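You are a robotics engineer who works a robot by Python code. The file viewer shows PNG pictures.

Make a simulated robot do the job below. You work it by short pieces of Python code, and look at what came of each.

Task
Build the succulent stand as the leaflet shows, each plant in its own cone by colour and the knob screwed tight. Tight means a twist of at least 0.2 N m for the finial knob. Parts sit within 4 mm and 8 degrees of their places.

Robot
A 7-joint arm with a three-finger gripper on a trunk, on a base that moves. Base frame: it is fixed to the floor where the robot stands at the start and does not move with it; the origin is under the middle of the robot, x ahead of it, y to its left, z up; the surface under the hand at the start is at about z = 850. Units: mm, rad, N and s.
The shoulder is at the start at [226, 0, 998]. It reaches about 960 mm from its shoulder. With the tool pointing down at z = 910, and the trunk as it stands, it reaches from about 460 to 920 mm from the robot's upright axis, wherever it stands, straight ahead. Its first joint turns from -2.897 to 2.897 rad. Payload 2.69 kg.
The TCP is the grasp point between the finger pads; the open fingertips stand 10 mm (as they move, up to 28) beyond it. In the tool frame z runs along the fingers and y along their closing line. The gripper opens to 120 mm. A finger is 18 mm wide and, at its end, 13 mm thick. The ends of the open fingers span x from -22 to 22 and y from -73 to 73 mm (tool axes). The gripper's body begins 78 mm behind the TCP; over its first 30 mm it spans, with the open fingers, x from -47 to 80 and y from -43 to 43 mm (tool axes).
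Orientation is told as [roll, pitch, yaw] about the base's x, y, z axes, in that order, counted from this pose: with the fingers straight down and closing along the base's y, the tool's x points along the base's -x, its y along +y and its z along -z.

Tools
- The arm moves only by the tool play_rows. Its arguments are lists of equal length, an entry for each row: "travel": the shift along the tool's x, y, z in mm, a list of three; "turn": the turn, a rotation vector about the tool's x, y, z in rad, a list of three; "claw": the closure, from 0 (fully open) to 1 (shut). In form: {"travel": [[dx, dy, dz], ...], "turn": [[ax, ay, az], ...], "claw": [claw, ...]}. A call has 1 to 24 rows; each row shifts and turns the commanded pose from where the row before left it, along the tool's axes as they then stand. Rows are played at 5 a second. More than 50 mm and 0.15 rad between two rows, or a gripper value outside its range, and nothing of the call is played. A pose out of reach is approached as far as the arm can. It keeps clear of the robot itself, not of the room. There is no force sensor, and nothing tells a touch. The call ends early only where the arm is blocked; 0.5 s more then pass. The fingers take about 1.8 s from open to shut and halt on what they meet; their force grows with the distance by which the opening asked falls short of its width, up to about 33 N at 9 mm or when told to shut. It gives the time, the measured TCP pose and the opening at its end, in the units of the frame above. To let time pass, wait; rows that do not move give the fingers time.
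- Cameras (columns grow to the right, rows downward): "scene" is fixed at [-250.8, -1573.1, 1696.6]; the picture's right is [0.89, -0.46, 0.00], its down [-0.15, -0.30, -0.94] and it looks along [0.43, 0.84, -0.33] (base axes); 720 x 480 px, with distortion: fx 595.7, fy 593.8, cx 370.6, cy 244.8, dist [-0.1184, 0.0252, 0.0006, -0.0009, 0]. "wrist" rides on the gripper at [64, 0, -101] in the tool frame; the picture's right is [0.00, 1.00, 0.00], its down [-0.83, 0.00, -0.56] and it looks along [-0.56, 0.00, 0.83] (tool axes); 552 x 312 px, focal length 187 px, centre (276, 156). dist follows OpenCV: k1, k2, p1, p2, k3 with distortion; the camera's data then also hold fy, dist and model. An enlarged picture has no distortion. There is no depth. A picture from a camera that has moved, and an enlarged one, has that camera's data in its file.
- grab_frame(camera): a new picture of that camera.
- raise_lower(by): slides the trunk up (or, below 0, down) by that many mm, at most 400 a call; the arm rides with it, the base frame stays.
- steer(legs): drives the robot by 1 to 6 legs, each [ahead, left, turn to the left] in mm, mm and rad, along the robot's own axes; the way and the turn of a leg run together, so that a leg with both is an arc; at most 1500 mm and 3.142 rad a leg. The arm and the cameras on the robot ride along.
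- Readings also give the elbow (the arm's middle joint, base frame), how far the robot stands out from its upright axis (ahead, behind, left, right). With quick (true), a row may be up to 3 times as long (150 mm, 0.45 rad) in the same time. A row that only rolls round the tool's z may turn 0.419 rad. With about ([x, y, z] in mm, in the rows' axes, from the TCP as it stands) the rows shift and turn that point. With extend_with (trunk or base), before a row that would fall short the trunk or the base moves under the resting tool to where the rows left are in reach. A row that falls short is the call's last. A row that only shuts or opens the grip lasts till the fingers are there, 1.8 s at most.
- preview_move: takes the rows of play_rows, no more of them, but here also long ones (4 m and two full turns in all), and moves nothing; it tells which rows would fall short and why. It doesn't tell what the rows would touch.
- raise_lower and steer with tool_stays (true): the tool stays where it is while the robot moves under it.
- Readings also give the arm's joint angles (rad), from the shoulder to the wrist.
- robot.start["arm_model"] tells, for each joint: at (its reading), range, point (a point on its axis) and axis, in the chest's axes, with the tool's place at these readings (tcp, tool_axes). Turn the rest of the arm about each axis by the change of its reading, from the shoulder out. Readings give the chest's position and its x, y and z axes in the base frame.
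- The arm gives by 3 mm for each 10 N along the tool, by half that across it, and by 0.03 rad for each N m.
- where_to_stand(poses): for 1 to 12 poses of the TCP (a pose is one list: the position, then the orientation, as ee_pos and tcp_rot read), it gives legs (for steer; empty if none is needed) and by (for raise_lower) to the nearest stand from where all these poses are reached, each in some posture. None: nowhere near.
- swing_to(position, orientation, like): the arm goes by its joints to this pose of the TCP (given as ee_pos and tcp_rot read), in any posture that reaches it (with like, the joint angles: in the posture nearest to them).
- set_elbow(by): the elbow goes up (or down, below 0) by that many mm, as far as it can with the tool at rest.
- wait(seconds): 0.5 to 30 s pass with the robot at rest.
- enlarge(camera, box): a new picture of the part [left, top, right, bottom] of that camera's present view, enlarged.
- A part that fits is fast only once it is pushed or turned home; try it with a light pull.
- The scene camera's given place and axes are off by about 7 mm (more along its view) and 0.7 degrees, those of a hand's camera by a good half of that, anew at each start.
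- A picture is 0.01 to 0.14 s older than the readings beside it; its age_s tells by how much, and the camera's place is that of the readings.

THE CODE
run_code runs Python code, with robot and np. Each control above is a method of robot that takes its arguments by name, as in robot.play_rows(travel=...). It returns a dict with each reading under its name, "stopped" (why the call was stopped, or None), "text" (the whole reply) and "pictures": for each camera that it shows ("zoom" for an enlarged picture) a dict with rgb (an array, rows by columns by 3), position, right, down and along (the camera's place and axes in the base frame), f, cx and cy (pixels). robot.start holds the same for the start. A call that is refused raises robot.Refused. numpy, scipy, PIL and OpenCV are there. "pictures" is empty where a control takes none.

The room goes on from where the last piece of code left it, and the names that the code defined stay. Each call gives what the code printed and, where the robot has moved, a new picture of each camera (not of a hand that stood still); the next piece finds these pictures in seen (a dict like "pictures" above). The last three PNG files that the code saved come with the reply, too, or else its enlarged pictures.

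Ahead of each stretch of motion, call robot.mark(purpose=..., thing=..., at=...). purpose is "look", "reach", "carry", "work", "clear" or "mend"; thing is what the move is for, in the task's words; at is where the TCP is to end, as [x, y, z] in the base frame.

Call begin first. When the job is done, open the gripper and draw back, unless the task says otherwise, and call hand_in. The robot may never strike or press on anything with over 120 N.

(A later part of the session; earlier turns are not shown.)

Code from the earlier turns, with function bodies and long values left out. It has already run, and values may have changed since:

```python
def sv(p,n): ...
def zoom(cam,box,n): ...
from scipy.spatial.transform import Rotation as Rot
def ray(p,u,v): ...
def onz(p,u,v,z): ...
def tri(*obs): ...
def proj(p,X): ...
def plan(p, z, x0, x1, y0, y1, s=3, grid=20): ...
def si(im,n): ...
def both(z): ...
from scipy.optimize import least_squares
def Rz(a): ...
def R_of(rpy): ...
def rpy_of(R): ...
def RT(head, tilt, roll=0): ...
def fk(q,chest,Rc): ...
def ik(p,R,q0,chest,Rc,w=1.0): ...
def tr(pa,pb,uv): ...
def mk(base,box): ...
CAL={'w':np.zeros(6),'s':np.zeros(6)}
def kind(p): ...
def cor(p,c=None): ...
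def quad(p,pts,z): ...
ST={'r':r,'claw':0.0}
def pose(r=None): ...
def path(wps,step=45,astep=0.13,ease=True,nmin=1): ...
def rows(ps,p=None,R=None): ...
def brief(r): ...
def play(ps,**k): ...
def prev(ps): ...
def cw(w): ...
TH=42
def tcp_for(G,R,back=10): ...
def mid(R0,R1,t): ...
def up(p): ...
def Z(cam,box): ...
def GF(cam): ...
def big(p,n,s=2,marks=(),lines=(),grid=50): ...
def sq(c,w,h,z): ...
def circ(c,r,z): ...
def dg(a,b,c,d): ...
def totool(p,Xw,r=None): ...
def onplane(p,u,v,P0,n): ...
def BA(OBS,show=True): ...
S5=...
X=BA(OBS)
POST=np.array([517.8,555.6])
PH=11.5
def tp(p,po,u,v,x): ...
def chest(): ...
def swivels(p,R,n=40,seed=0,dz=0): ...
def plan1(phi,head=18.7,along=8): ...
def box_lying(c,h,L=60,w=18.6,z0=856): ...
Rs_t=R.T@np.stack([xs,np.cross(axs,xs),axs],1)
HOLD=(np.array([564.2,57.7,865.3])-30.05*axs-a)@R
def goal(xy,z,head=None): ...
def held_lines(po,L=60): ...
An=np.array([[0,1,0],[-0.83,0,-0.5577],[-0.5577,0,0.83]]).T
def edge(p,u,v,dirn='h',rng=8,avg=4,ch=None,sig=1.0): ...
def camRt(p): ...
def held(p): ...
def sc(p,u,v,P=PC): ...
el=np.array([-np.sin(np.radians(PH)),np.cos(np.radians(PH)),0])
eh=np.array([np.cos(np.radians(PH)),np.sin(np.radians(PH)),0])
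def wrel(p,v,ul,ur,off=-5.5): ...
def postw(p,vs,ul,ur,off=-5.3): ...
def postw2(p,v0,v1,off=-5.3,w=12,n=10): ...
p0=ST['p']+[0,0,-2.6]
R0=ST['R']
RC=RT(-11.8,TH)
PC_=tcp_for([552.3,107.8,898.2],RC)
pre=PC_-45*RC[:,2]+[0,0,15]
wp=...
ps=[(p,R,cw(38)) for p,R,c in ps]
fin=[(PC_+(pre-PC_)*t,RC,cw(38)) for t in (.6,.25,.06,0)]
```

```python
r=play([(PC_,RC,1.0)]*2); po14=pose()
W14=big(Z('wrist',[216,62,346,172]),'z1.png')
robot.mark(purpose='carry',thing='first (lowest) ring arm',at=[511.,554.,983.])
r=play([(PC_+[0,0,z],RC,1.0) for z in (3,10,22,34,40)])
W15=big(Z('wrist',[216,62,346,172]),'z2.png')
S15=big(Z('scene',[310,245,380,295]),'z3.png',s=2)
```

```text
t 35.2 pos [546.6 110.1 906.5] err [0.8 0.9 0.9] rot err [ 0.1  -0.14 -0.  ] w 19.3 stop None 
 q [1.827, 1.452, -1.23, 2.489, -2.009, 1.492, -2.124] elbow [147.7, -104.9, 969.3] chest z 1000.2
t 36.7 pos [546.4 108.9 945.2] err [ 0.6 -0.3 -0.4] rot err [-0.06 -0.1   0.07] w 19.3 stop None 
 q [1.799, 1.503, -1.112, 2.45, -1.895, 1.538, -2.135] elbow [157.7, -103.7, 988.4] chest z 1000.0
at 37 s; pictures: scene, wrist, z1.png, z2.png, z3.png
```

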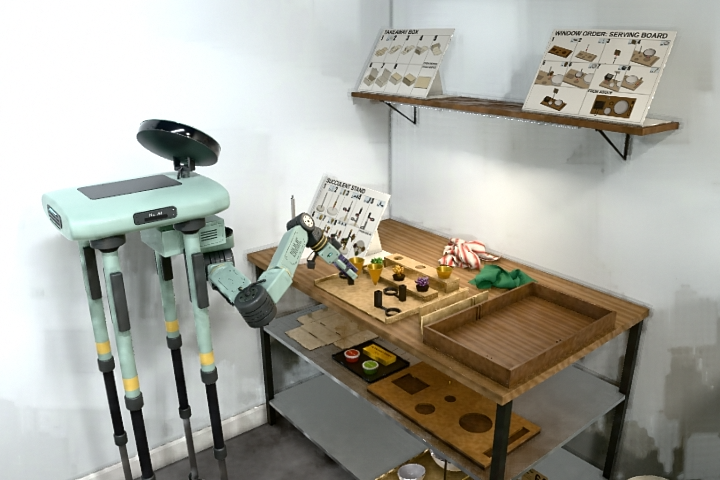

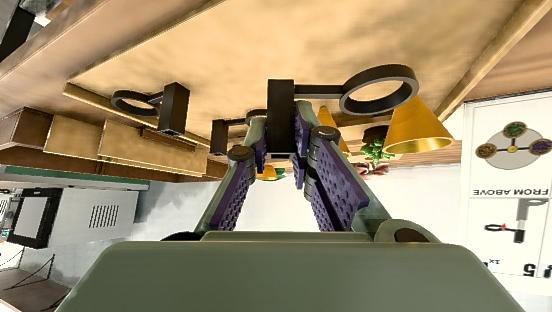

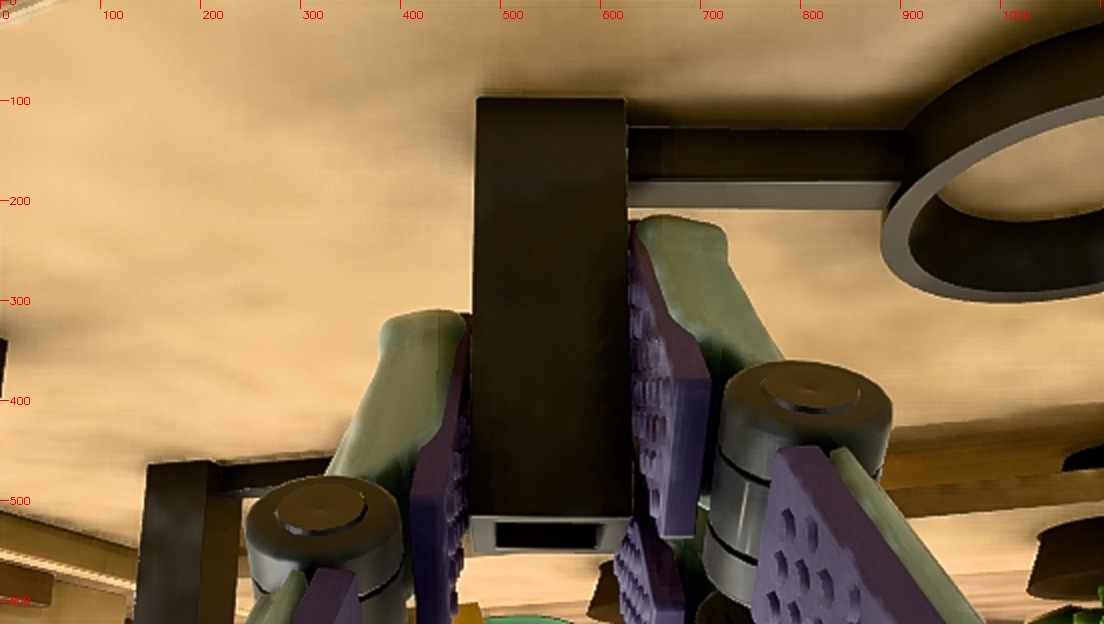

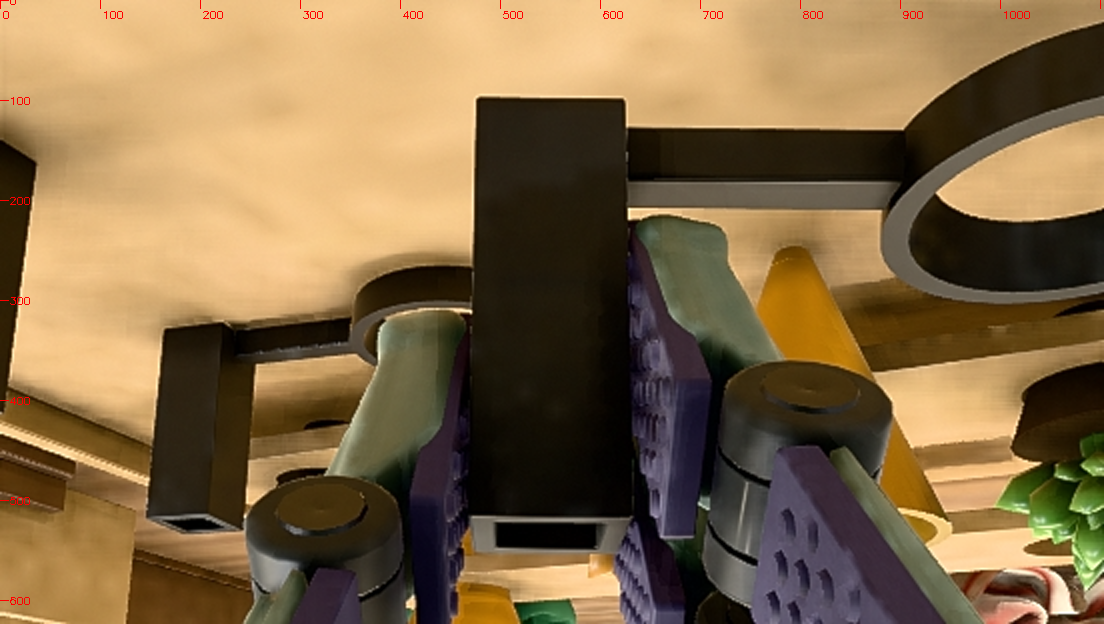

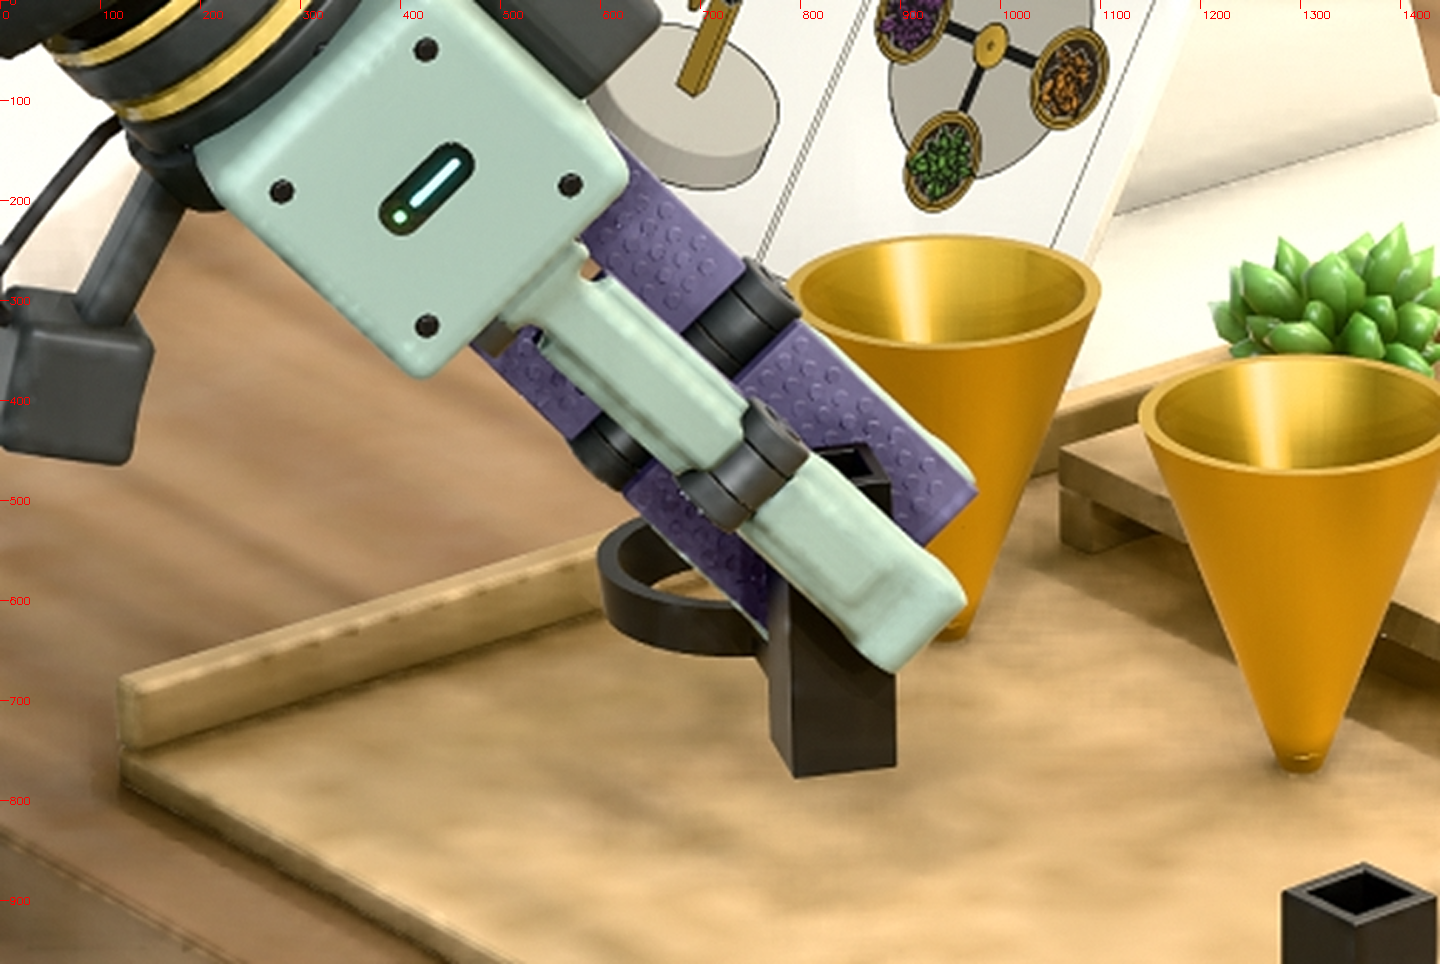

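```python
Wh=big(Z('wrist',[236,66,328,118]),'z1.png'); 
def fit_held(p,pts,Rw,b0,zprior=None,w=19.0):
    # pts: list of ((i,j,top),(u,v)); returns bottom centre in camera frame
    o,A=camRt(p)
    def f(x):
        r=[]
        for (i,j,t),uv,pp in pts:
            q=cor(pp); r+=list((proj(q,x[:3]+Rw@[i*9.3,j*w/2,t*x[3]])[0]-uv)*130/q['f']/0.08)
        r.append((x[3]-55)/.5)
        if zprior: r.append((x[2]-zprior)/.8)
        return r
    s=least_squares(f,np.r_[b0,55]); print('fit',s.x,'res',np.round(s.fun,1)); return (s.x[:3]-o)@A,A.T@Rw
E=lambda p,u,v,d='h':edge(p,u,v,d,rng=5,avg=3)
print([(E(W15,476,v),E(W15,625,v)) for v in (106,115)],E(W15,490,98,'v'),E(W15,610,99,'v'),E(W15,490,516,'v'),E(W15,610,517,'v'),E(W15,490,553,'v'))
o14,A14=camRt(W14); o15,A15=camRt(W15)
Rw=A15@A14.T@Rz(np.radians(-11.8))
pts=[((-1,-1,0),(E(W15,476,108),E(W15,490,98,'v')),W15),((-1,1,0),(E(W15,625,108),E(W15,610,99,'v')),W15),((-1,-1,1),(469.5,516),W15),((-1,1,1),(633.5,517),W15),((1,-1,1),(476,553),W15),((1,1,1),(618,554),W15)]
B_c,Rs_c=fit_held(W15,pts,Rw,[552,108,896],895.5)
print(held(W15)[0],'link dir',np.degrees(np.arctan2(*(onz(cor(W14),890,208,864)-onz(cor(W14),632,206,864))[1::-1])))
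CAMT=np.array([63.6,-1.3,-101.0]); CAMR=Rot.from_rotvec(np.radians([0,.12,-.25])).as_matrix()@Rot.from_matrix(An).as_matrix()
def to_tool():
    global HOLD,Rs_t
    c=CAL['w']; o=CAMT+CAMR@c[:3]; A=CAMR@Rot.from_rotvec(c[3:]).as_matrix(); HOLD=o+A@B_c; Rs_t=A@Rs_c; print('HOLD',HOLD)
to_tool()
Pt,Rt=goal(POST,1119); print(Pt,np.degrees(rpy_of(Rt)))
ps=path([(np.array([535,190,1040.]),RT(-8,TH),1.0),(np.array([520,340,1165.]),RT(2,TH),1.0),(Pt+[5,-90,8],mid(RT(2,TH),Rt,.9),1.0),(Pt,Rt,1.0)],step=42)
prev(ps); print(np.array([p[0] for p in ps]).round(0))
```

```text
[(476.2, 625.6), (476.2, 625.7)] 97.0 98.3 515.7 517.6 552.1
fit [554.29  108.367 895.825  55.324] res [ 3.8 -0.5  2.8  0.6 -2.3  0.7 -1.6  2.4 -2.2 -2.5 -0.1 -1.2  0.6  0.4]
[554.29  108.367 895.825] link dir 78.80141960414204
HOLD [27.958  0.626 42.728]
[ 510.135  553.406 1169.44 ] [ -0.013 -42.154  11.534]
15 every row is in reach
[[ 544.  123.  963.]
 [ 540.  148.  994.]
 [ 537.  174. 1024.]
 [ 534.  202. 1052.]
 [ 530.  229. 1082.]
 [ 527.  256. 1111.]
 [ 524.  286. 1138.]
 [ 521.  320. 1159.]
 [ 519.  358. 1168.]
 [ 518.  398. 1174.]
 [ 516.  438. 1177.]
 [ 514.  478. 1177.]
 [ 512.  518. 1174.]
 [ 511.  542. 1171.]
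 [ 510.  553. 1169.]]
at 37 s; pictures: scene, wrist, z1.png
```

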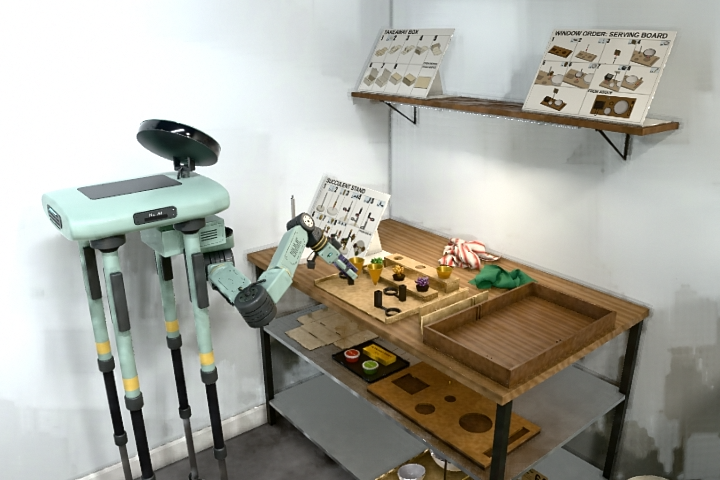

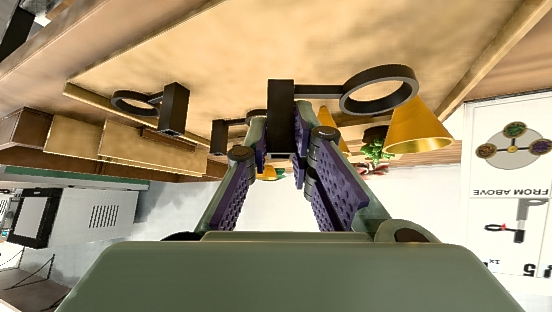

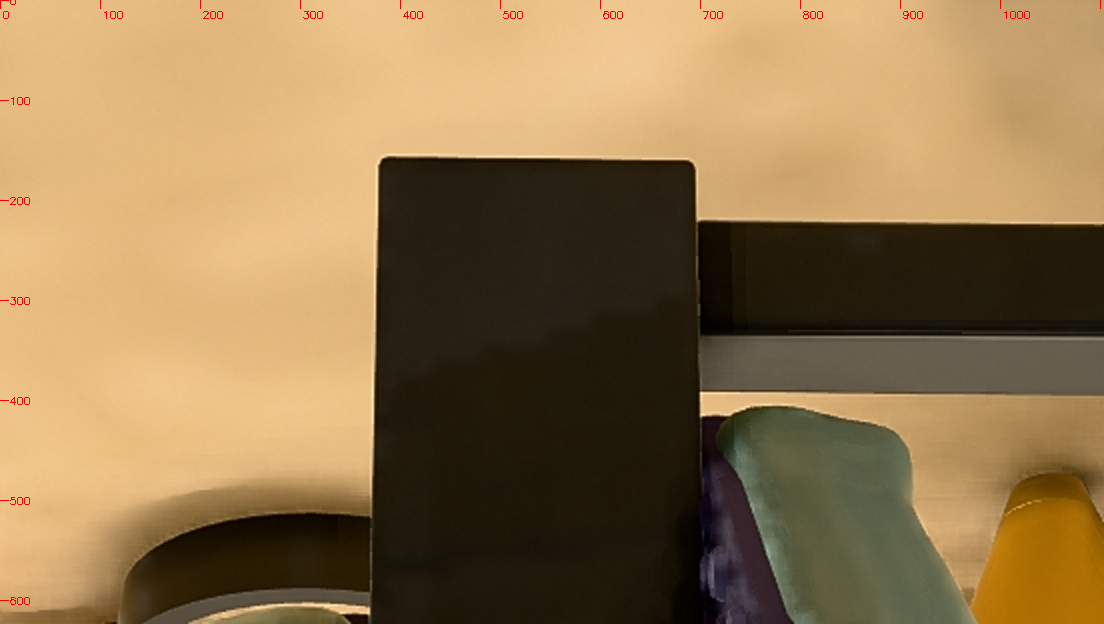

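```python
B_c=B_c+np.array([-0.26,0,0]); to_tool()
r=play(ps)
def look_ins(n='z1.png',box=(236,22,328,100)):
    p=Z('wrist',box); b,Rw=held(p); print('bottom',b.round(1),'rpy',np.degrees(Rot.from_matrix(Rw).as_euler('xyz')).round(2))
    big(p,n,lines=[np.array([b+Rw@[i*9.3,j*9.5,0] for i,j in [(-1,-1),(1,-1),(1,1),(-1,1),(-1,-1)]]),sq(b,12,PH,1096)])
    return big(p,'t.png',grid=0)
W16=look_ins()
S16=big(Z('scene',[270,165,320,215]),'z2.png',s=1)
```

```text
HOLD [27.955  0.366 42.726]
t 40.3 pos [ 511.   553.4 1168.9] err [ 0.9 -0.  -0.5] rot err [ 0.27 -0.02  0.11] w 19.3 stop None 
 q [0.564, 2.168, -0.977, 1.85, -1.562, 1.81, -1.742] elbow [407.9, 188.1, 1214.8] chest z 996.6
bottom [ 516.4  555.9 1118.7] rpy [ 0.25  0.1  11.49]
at 40 s; pictures: scene, wrist, z1.png, t.png, z2.png
```

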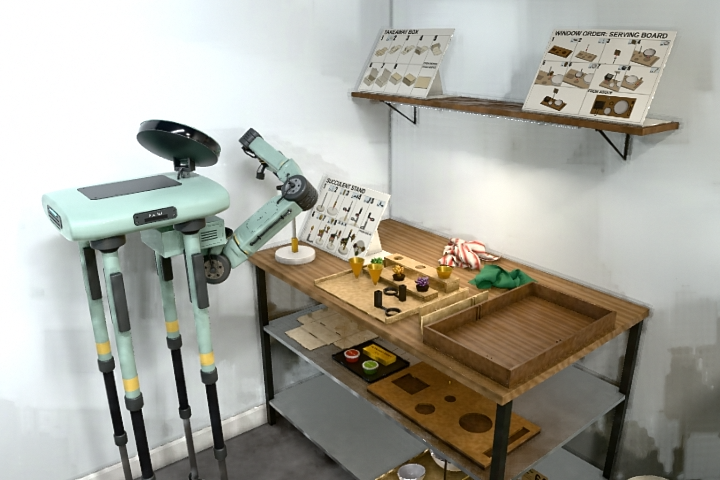

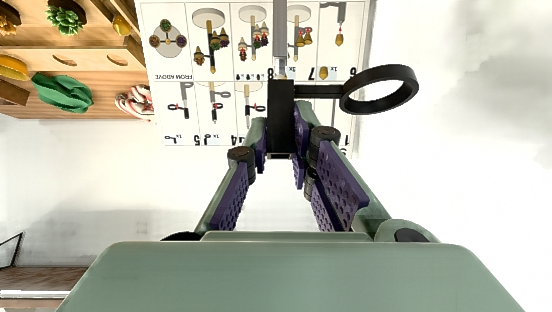

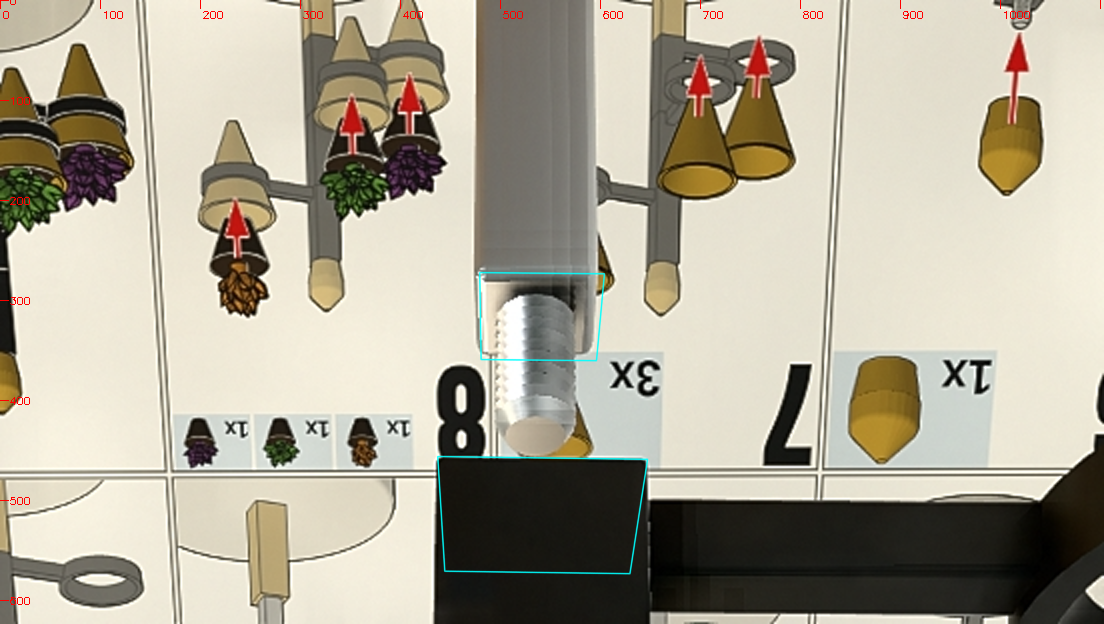

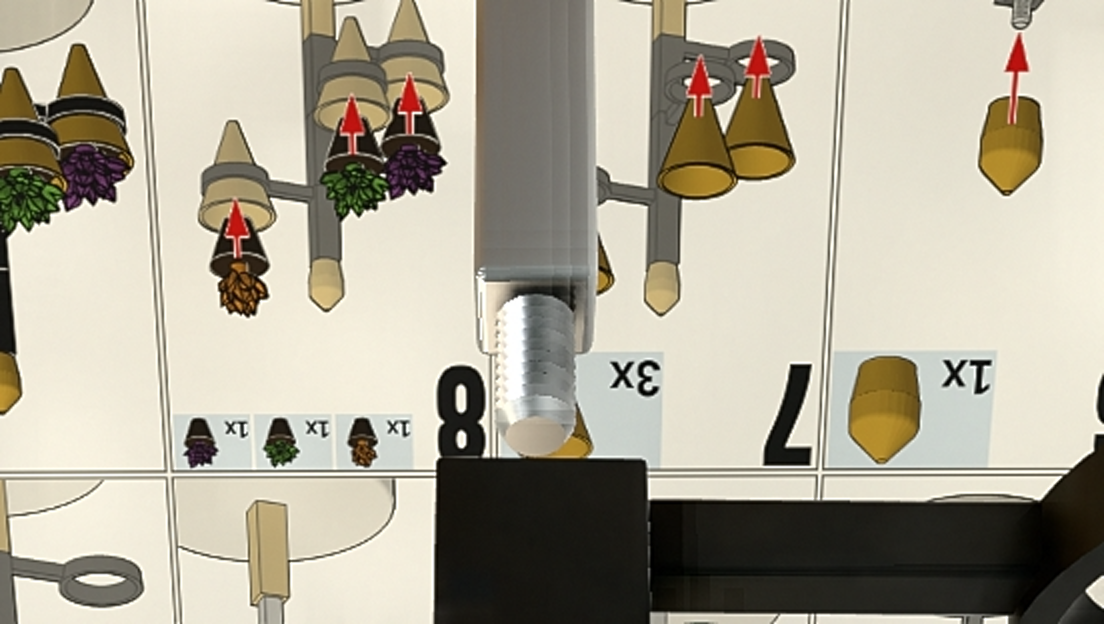

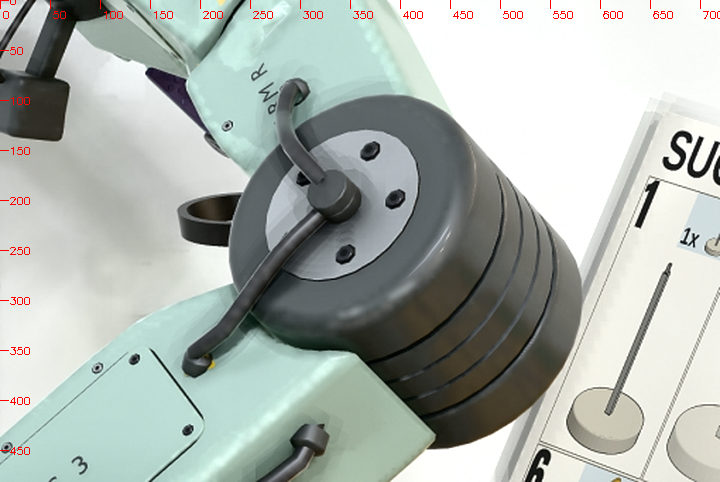

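```python
A=postw2(W16,20,250)
b,Rw=held(W16)
print('sleeve implied width',abs((onplane(W16,edge(W16,436,480),480,b-9.3*eh,eh)-onplane(W16,edge(W16,648,480),480,b-9.3*eh,eh))@el))
print('stud top by height',onz(cor(W16),534,437,1109.5)-b, (onz(cor(W16),534,437,1109.5)-b)@eh)
# ring radius and link length from the scene picture of the arms on the board
def ringr(p,ul,ur,v,P):
    l,r_=edge(p,ul,v),edge(p,ur,v); q=cor(p); return l,r_,(r_-l)/2*((P-q['position'])@q['along'])/q['f']
print('ring A',ringr(S5,938,1182,915,X['ringA']),'ring B',ringr(S5,915,1139,600,X['ringB']))
for n in 'ABC': print(n,np.linalg.norm((X['ring'+n]-X[n])[:2]))
S16z=big(Z('scene',[262,180,292,200]),'z2.png',s=2,lines=[circ(b+72*Rw[:,1],25.5,b[2]),circ(b+72*Rw[:,1],25.5,b[2]+10)])
```

```text
width 11.959 post left by -0.64 [11.97 11.93 11.93 11.95 11.94 11.94 11.99 12.1  12.02 12.06]
sleeve implied width 19.030434452850304
stud top by height [ 0.284 -0.546 -9.17 ] 0.1697293643938931
ring A (938.4, 1181.8, np.float64(26.179102816712096)) ring B (913.8, 1143.6, np.float64(26.72163575044356))
A 72.12905691534716
B 71.53622008070357
C 73.04675421301559
at 40 s; pictures: z2.png
```

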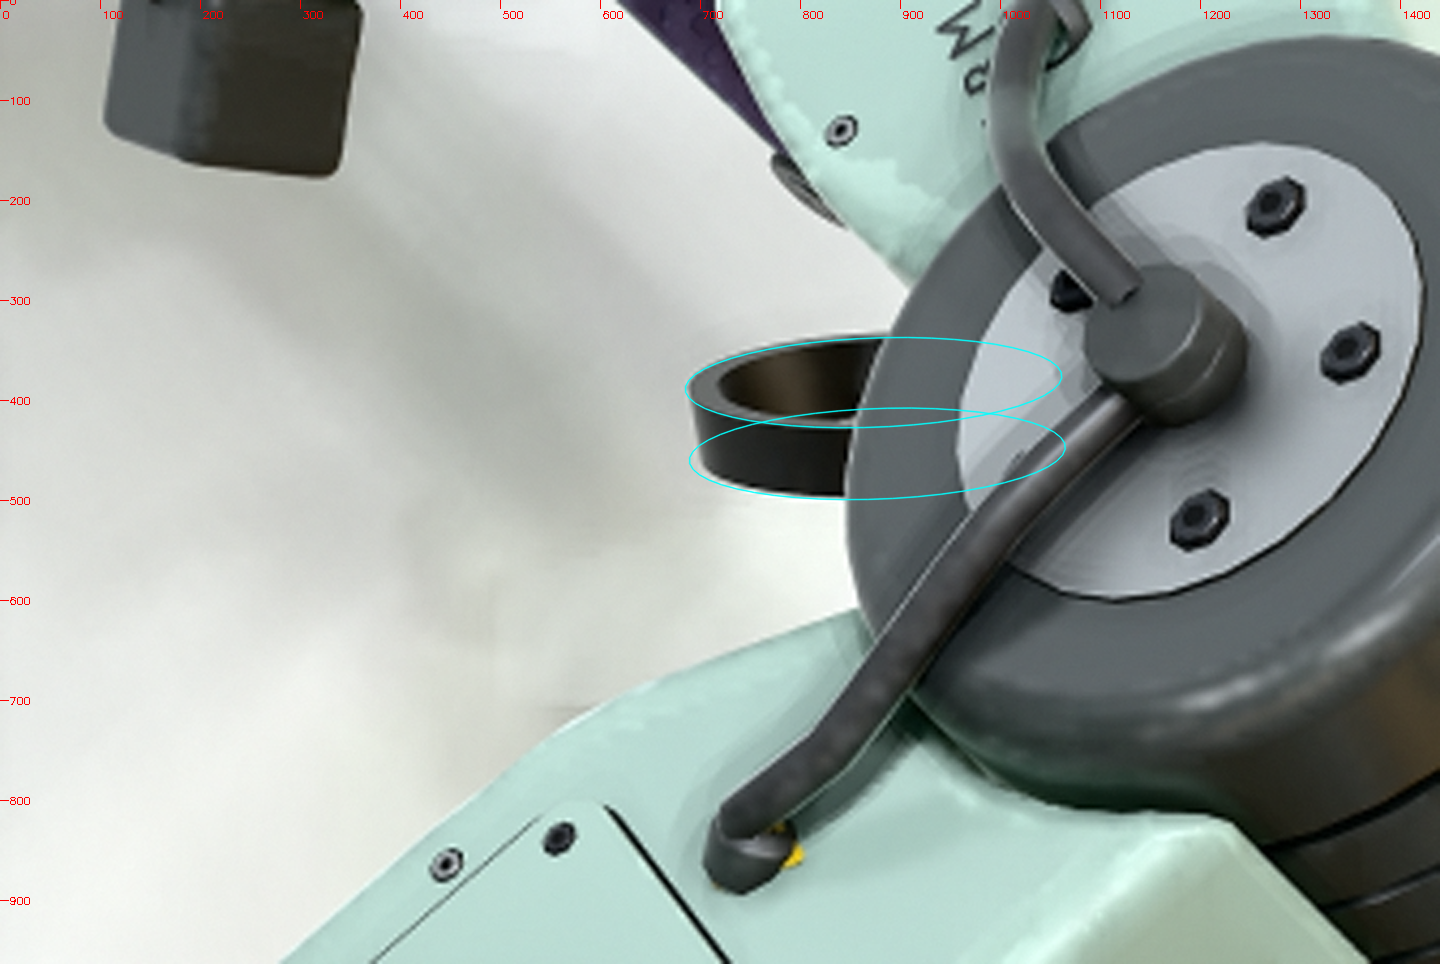

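```python
p0=ST['p']+0.2*eh-0.8*el
r=play([(p0+[0,0,z],ST['R'],1.0) for z in (-4,-11,-17,-20)])
W17=look_ins(); A=postw2(W17,200,410)
```

```text
t 41.4 pos [ 510.7  551.5 1150.8] err [ 0.2 -1.2  1.4] rot err [ 0.3  -0.13 -0.01] w 19.3 stop None 
 q [0.576, 2.145, -0.995, 1.899, -1.574, 1.789, -1.714] elbow [415.3, 181.7, 1207.5] chest z 996.6
bottom [ 518.2  554.  1100.2] rpy [ 0.27 -0.14 11.48]
width 12.062 post left by 0.98 [12.06 12.06 12.09 11.99 11.96 11.19 12.14 12.1  12.11 12.07]
at 41 s; pictures: scene, wrist, z1.png, t.png
```

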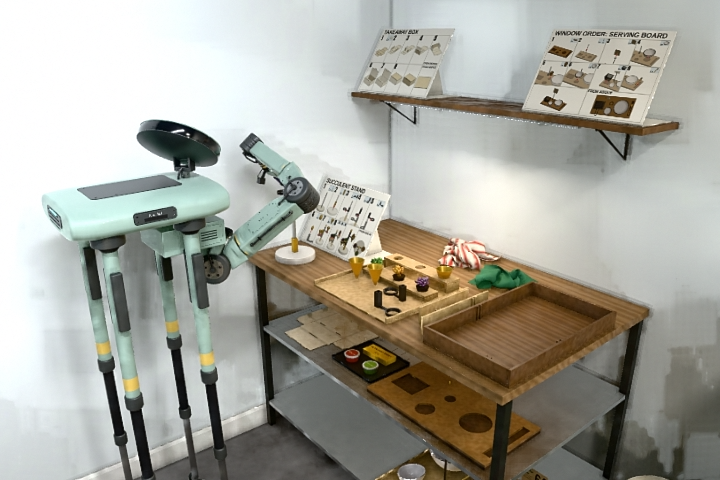

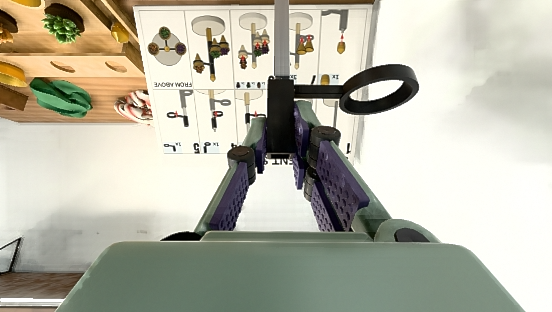

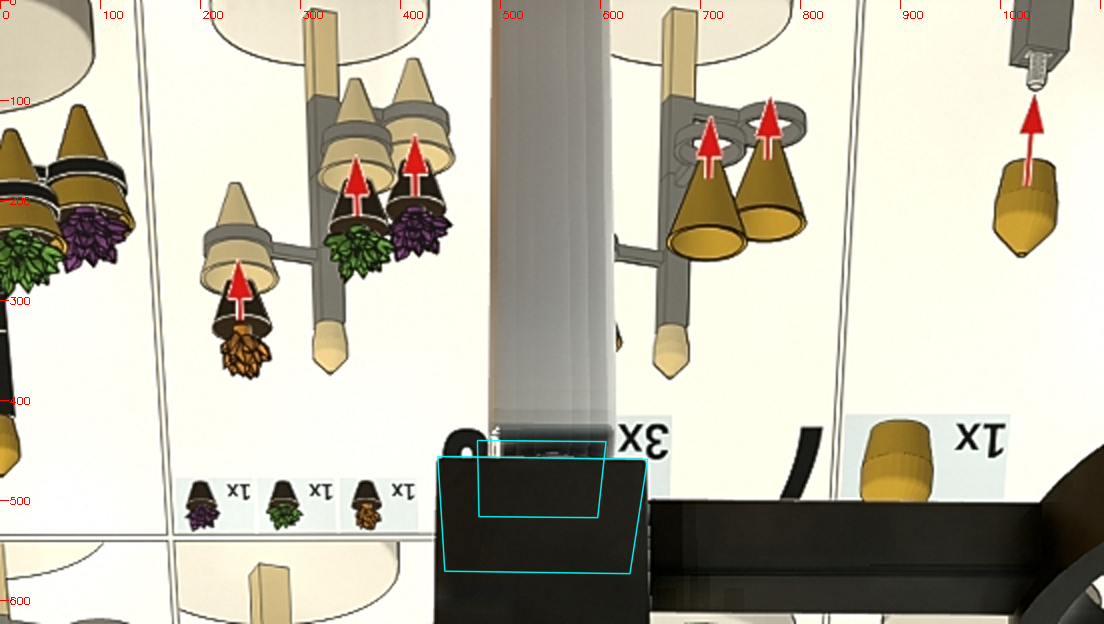

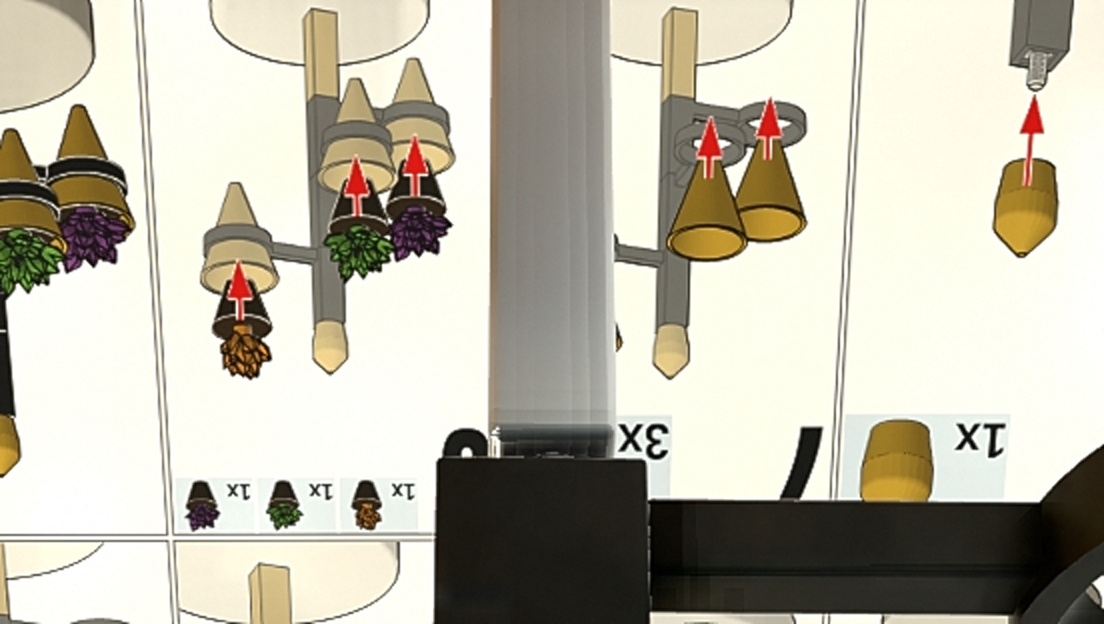

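```python
p0=ST['p']-0.7*eh+0.7*el
r=play([(p0+[0,0,-2],ST['R'],1.0)])
W18=look_ins(); A=postw2(W18,200,410)
```

```text
t 41.9 pos [ 509.8  552.7 1148.2] err [ 0.1 -0.5  0.8] rot err [ 0.3  -0.13 -0.01] w 19.3 stop None 
 q [0.567, 2.131, -0.993, 1.908, -1.585, 1.801, -1.705] elbow [415.2, 184.3, 1205.8] chest z 998.2
bottom [ 516.   554.  1098.1] rpy [ 0.24 -0.01 11.58]
width 11.957 post left by 0.43 [11.89 11.96 12.   12.01 11.95 11.94 12.04 12.   11.94 11.91]
at 42 s; pictures: scene, wrist, z1.png, t.png
```

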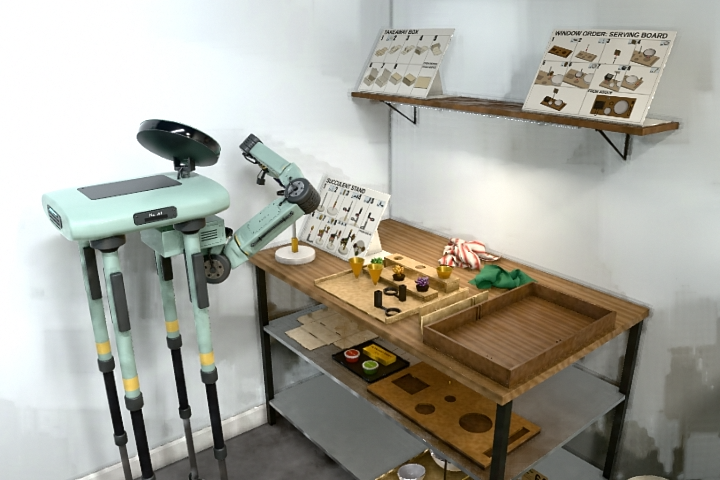

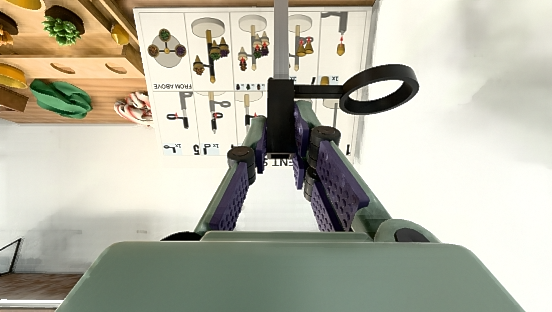

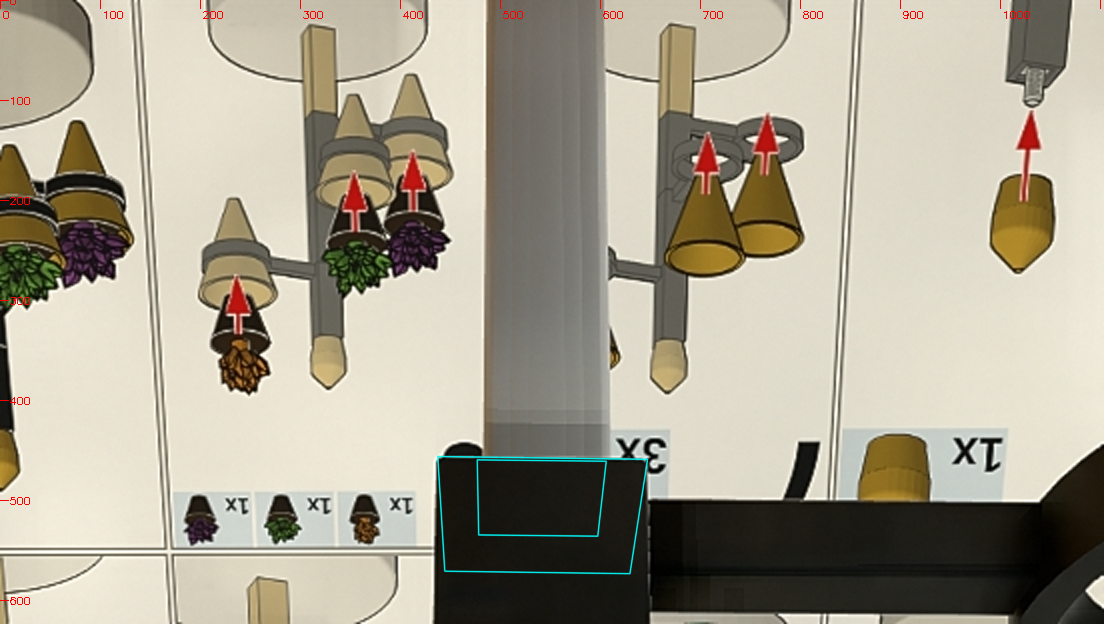

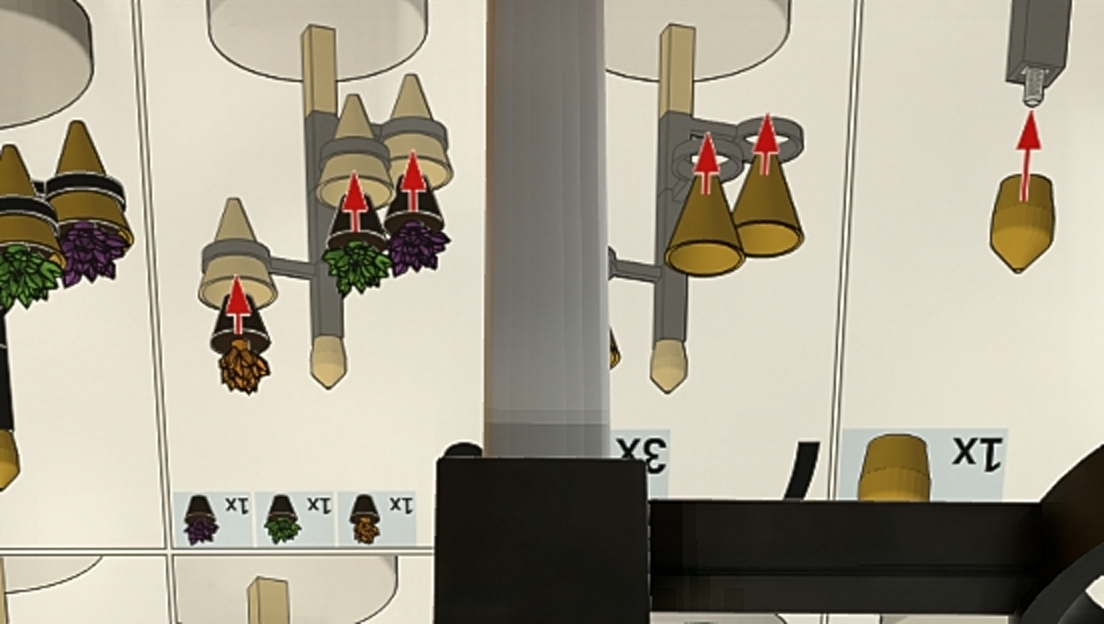

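```python
p0=ST['p']+0.4*el
r=play([(p0+[0,0,z],ST['R'],1.0) for z in (-2.5,-5.5,-9)])
W19=look_ins(); A=postw2(W19,200,410)
```

```text
t 42.8 pos [ 510.   553.7 1139. ] err [0.4 0.1 0.6] rot err [ 0.32 -0.01 -0.03] w 19.3 stop None 
 q [0.571, 2.121, -1.005, 1.93, -1.593, 1.791, -1.689] elbow [420.3, 183.7, 1200.9] chest z 998.1
bottom [ 516.8  556.3 1087. ] rpy [ 0.24 -0.06 11.57]
width 11.99 post left by -0.05 [11.95 11.92 11.89 11.95 12.06 12.47 11.99 12.51 13.25 11.99]
at 43 s; pictures: scene, wrist, z1.png, t.png
```

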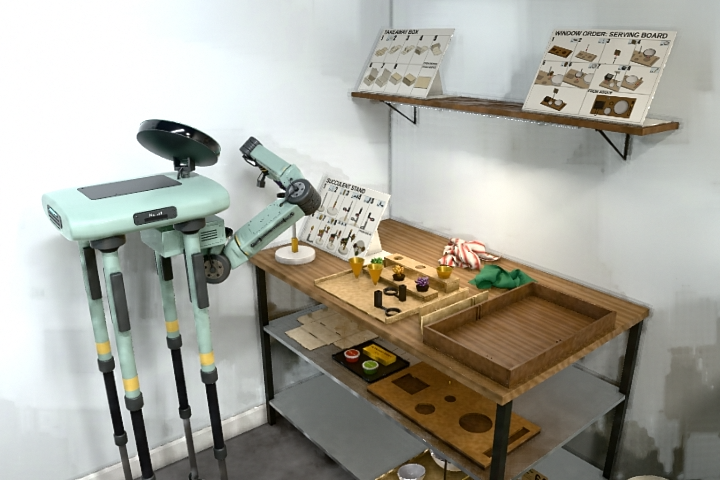

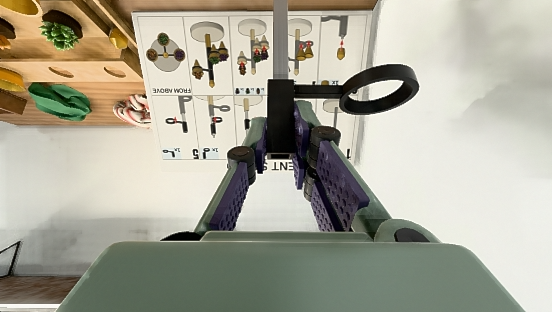

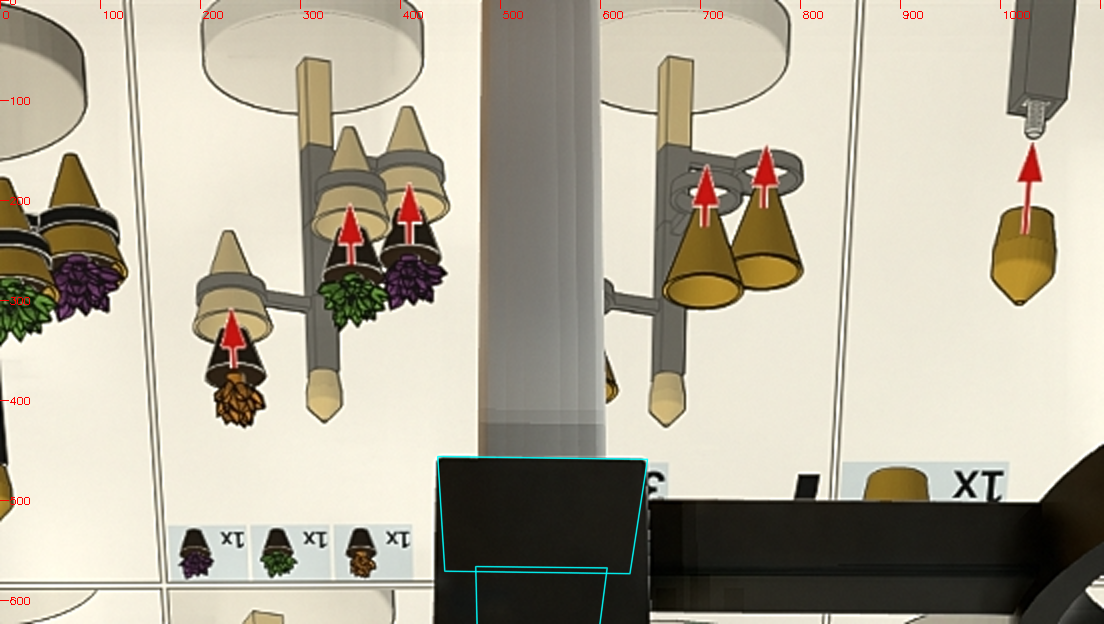

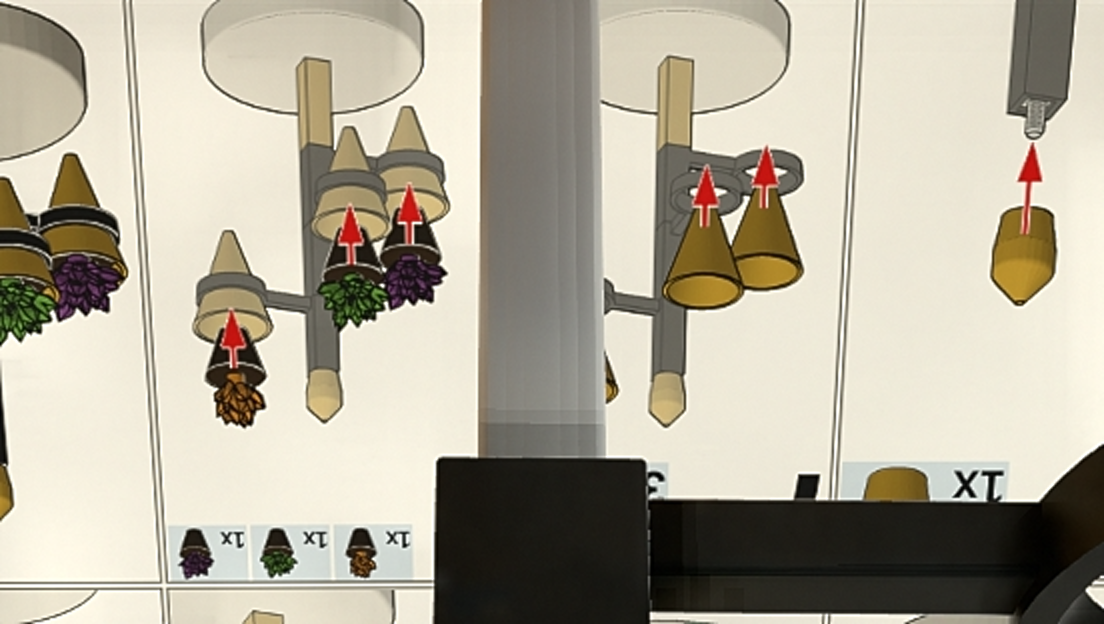

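```python
ps=path([(ST['p']+[0,0,-154.8],ST['R'],1.0)],step=18)
r=play(ps)
W20=look_ins()
S20=big(Z('scene',[262,215,330,272]),'z2.png',s=2)
S20t=big(Z('scene',[365,250,460,305]),'z3.png',s=2)
```

```text
t 45.3 pos [510.8 553.9 986.8] err [1.2 0.3 3.2] rot err [-0.23 -0.12  0.05] w 19.3 stop None 
 q [0.581, 1.981, -1.264, 2.22, -1.794, 1.651, -1.456] elbow [448.6, 173.8, 1152.8] chest z 998.3
bottom [517.1 555.5 935.7] rpy [-0.19 -0.08 11.58]
at 45 s; pictures: scene, wrist, t.png, z2.png, z3.png
```

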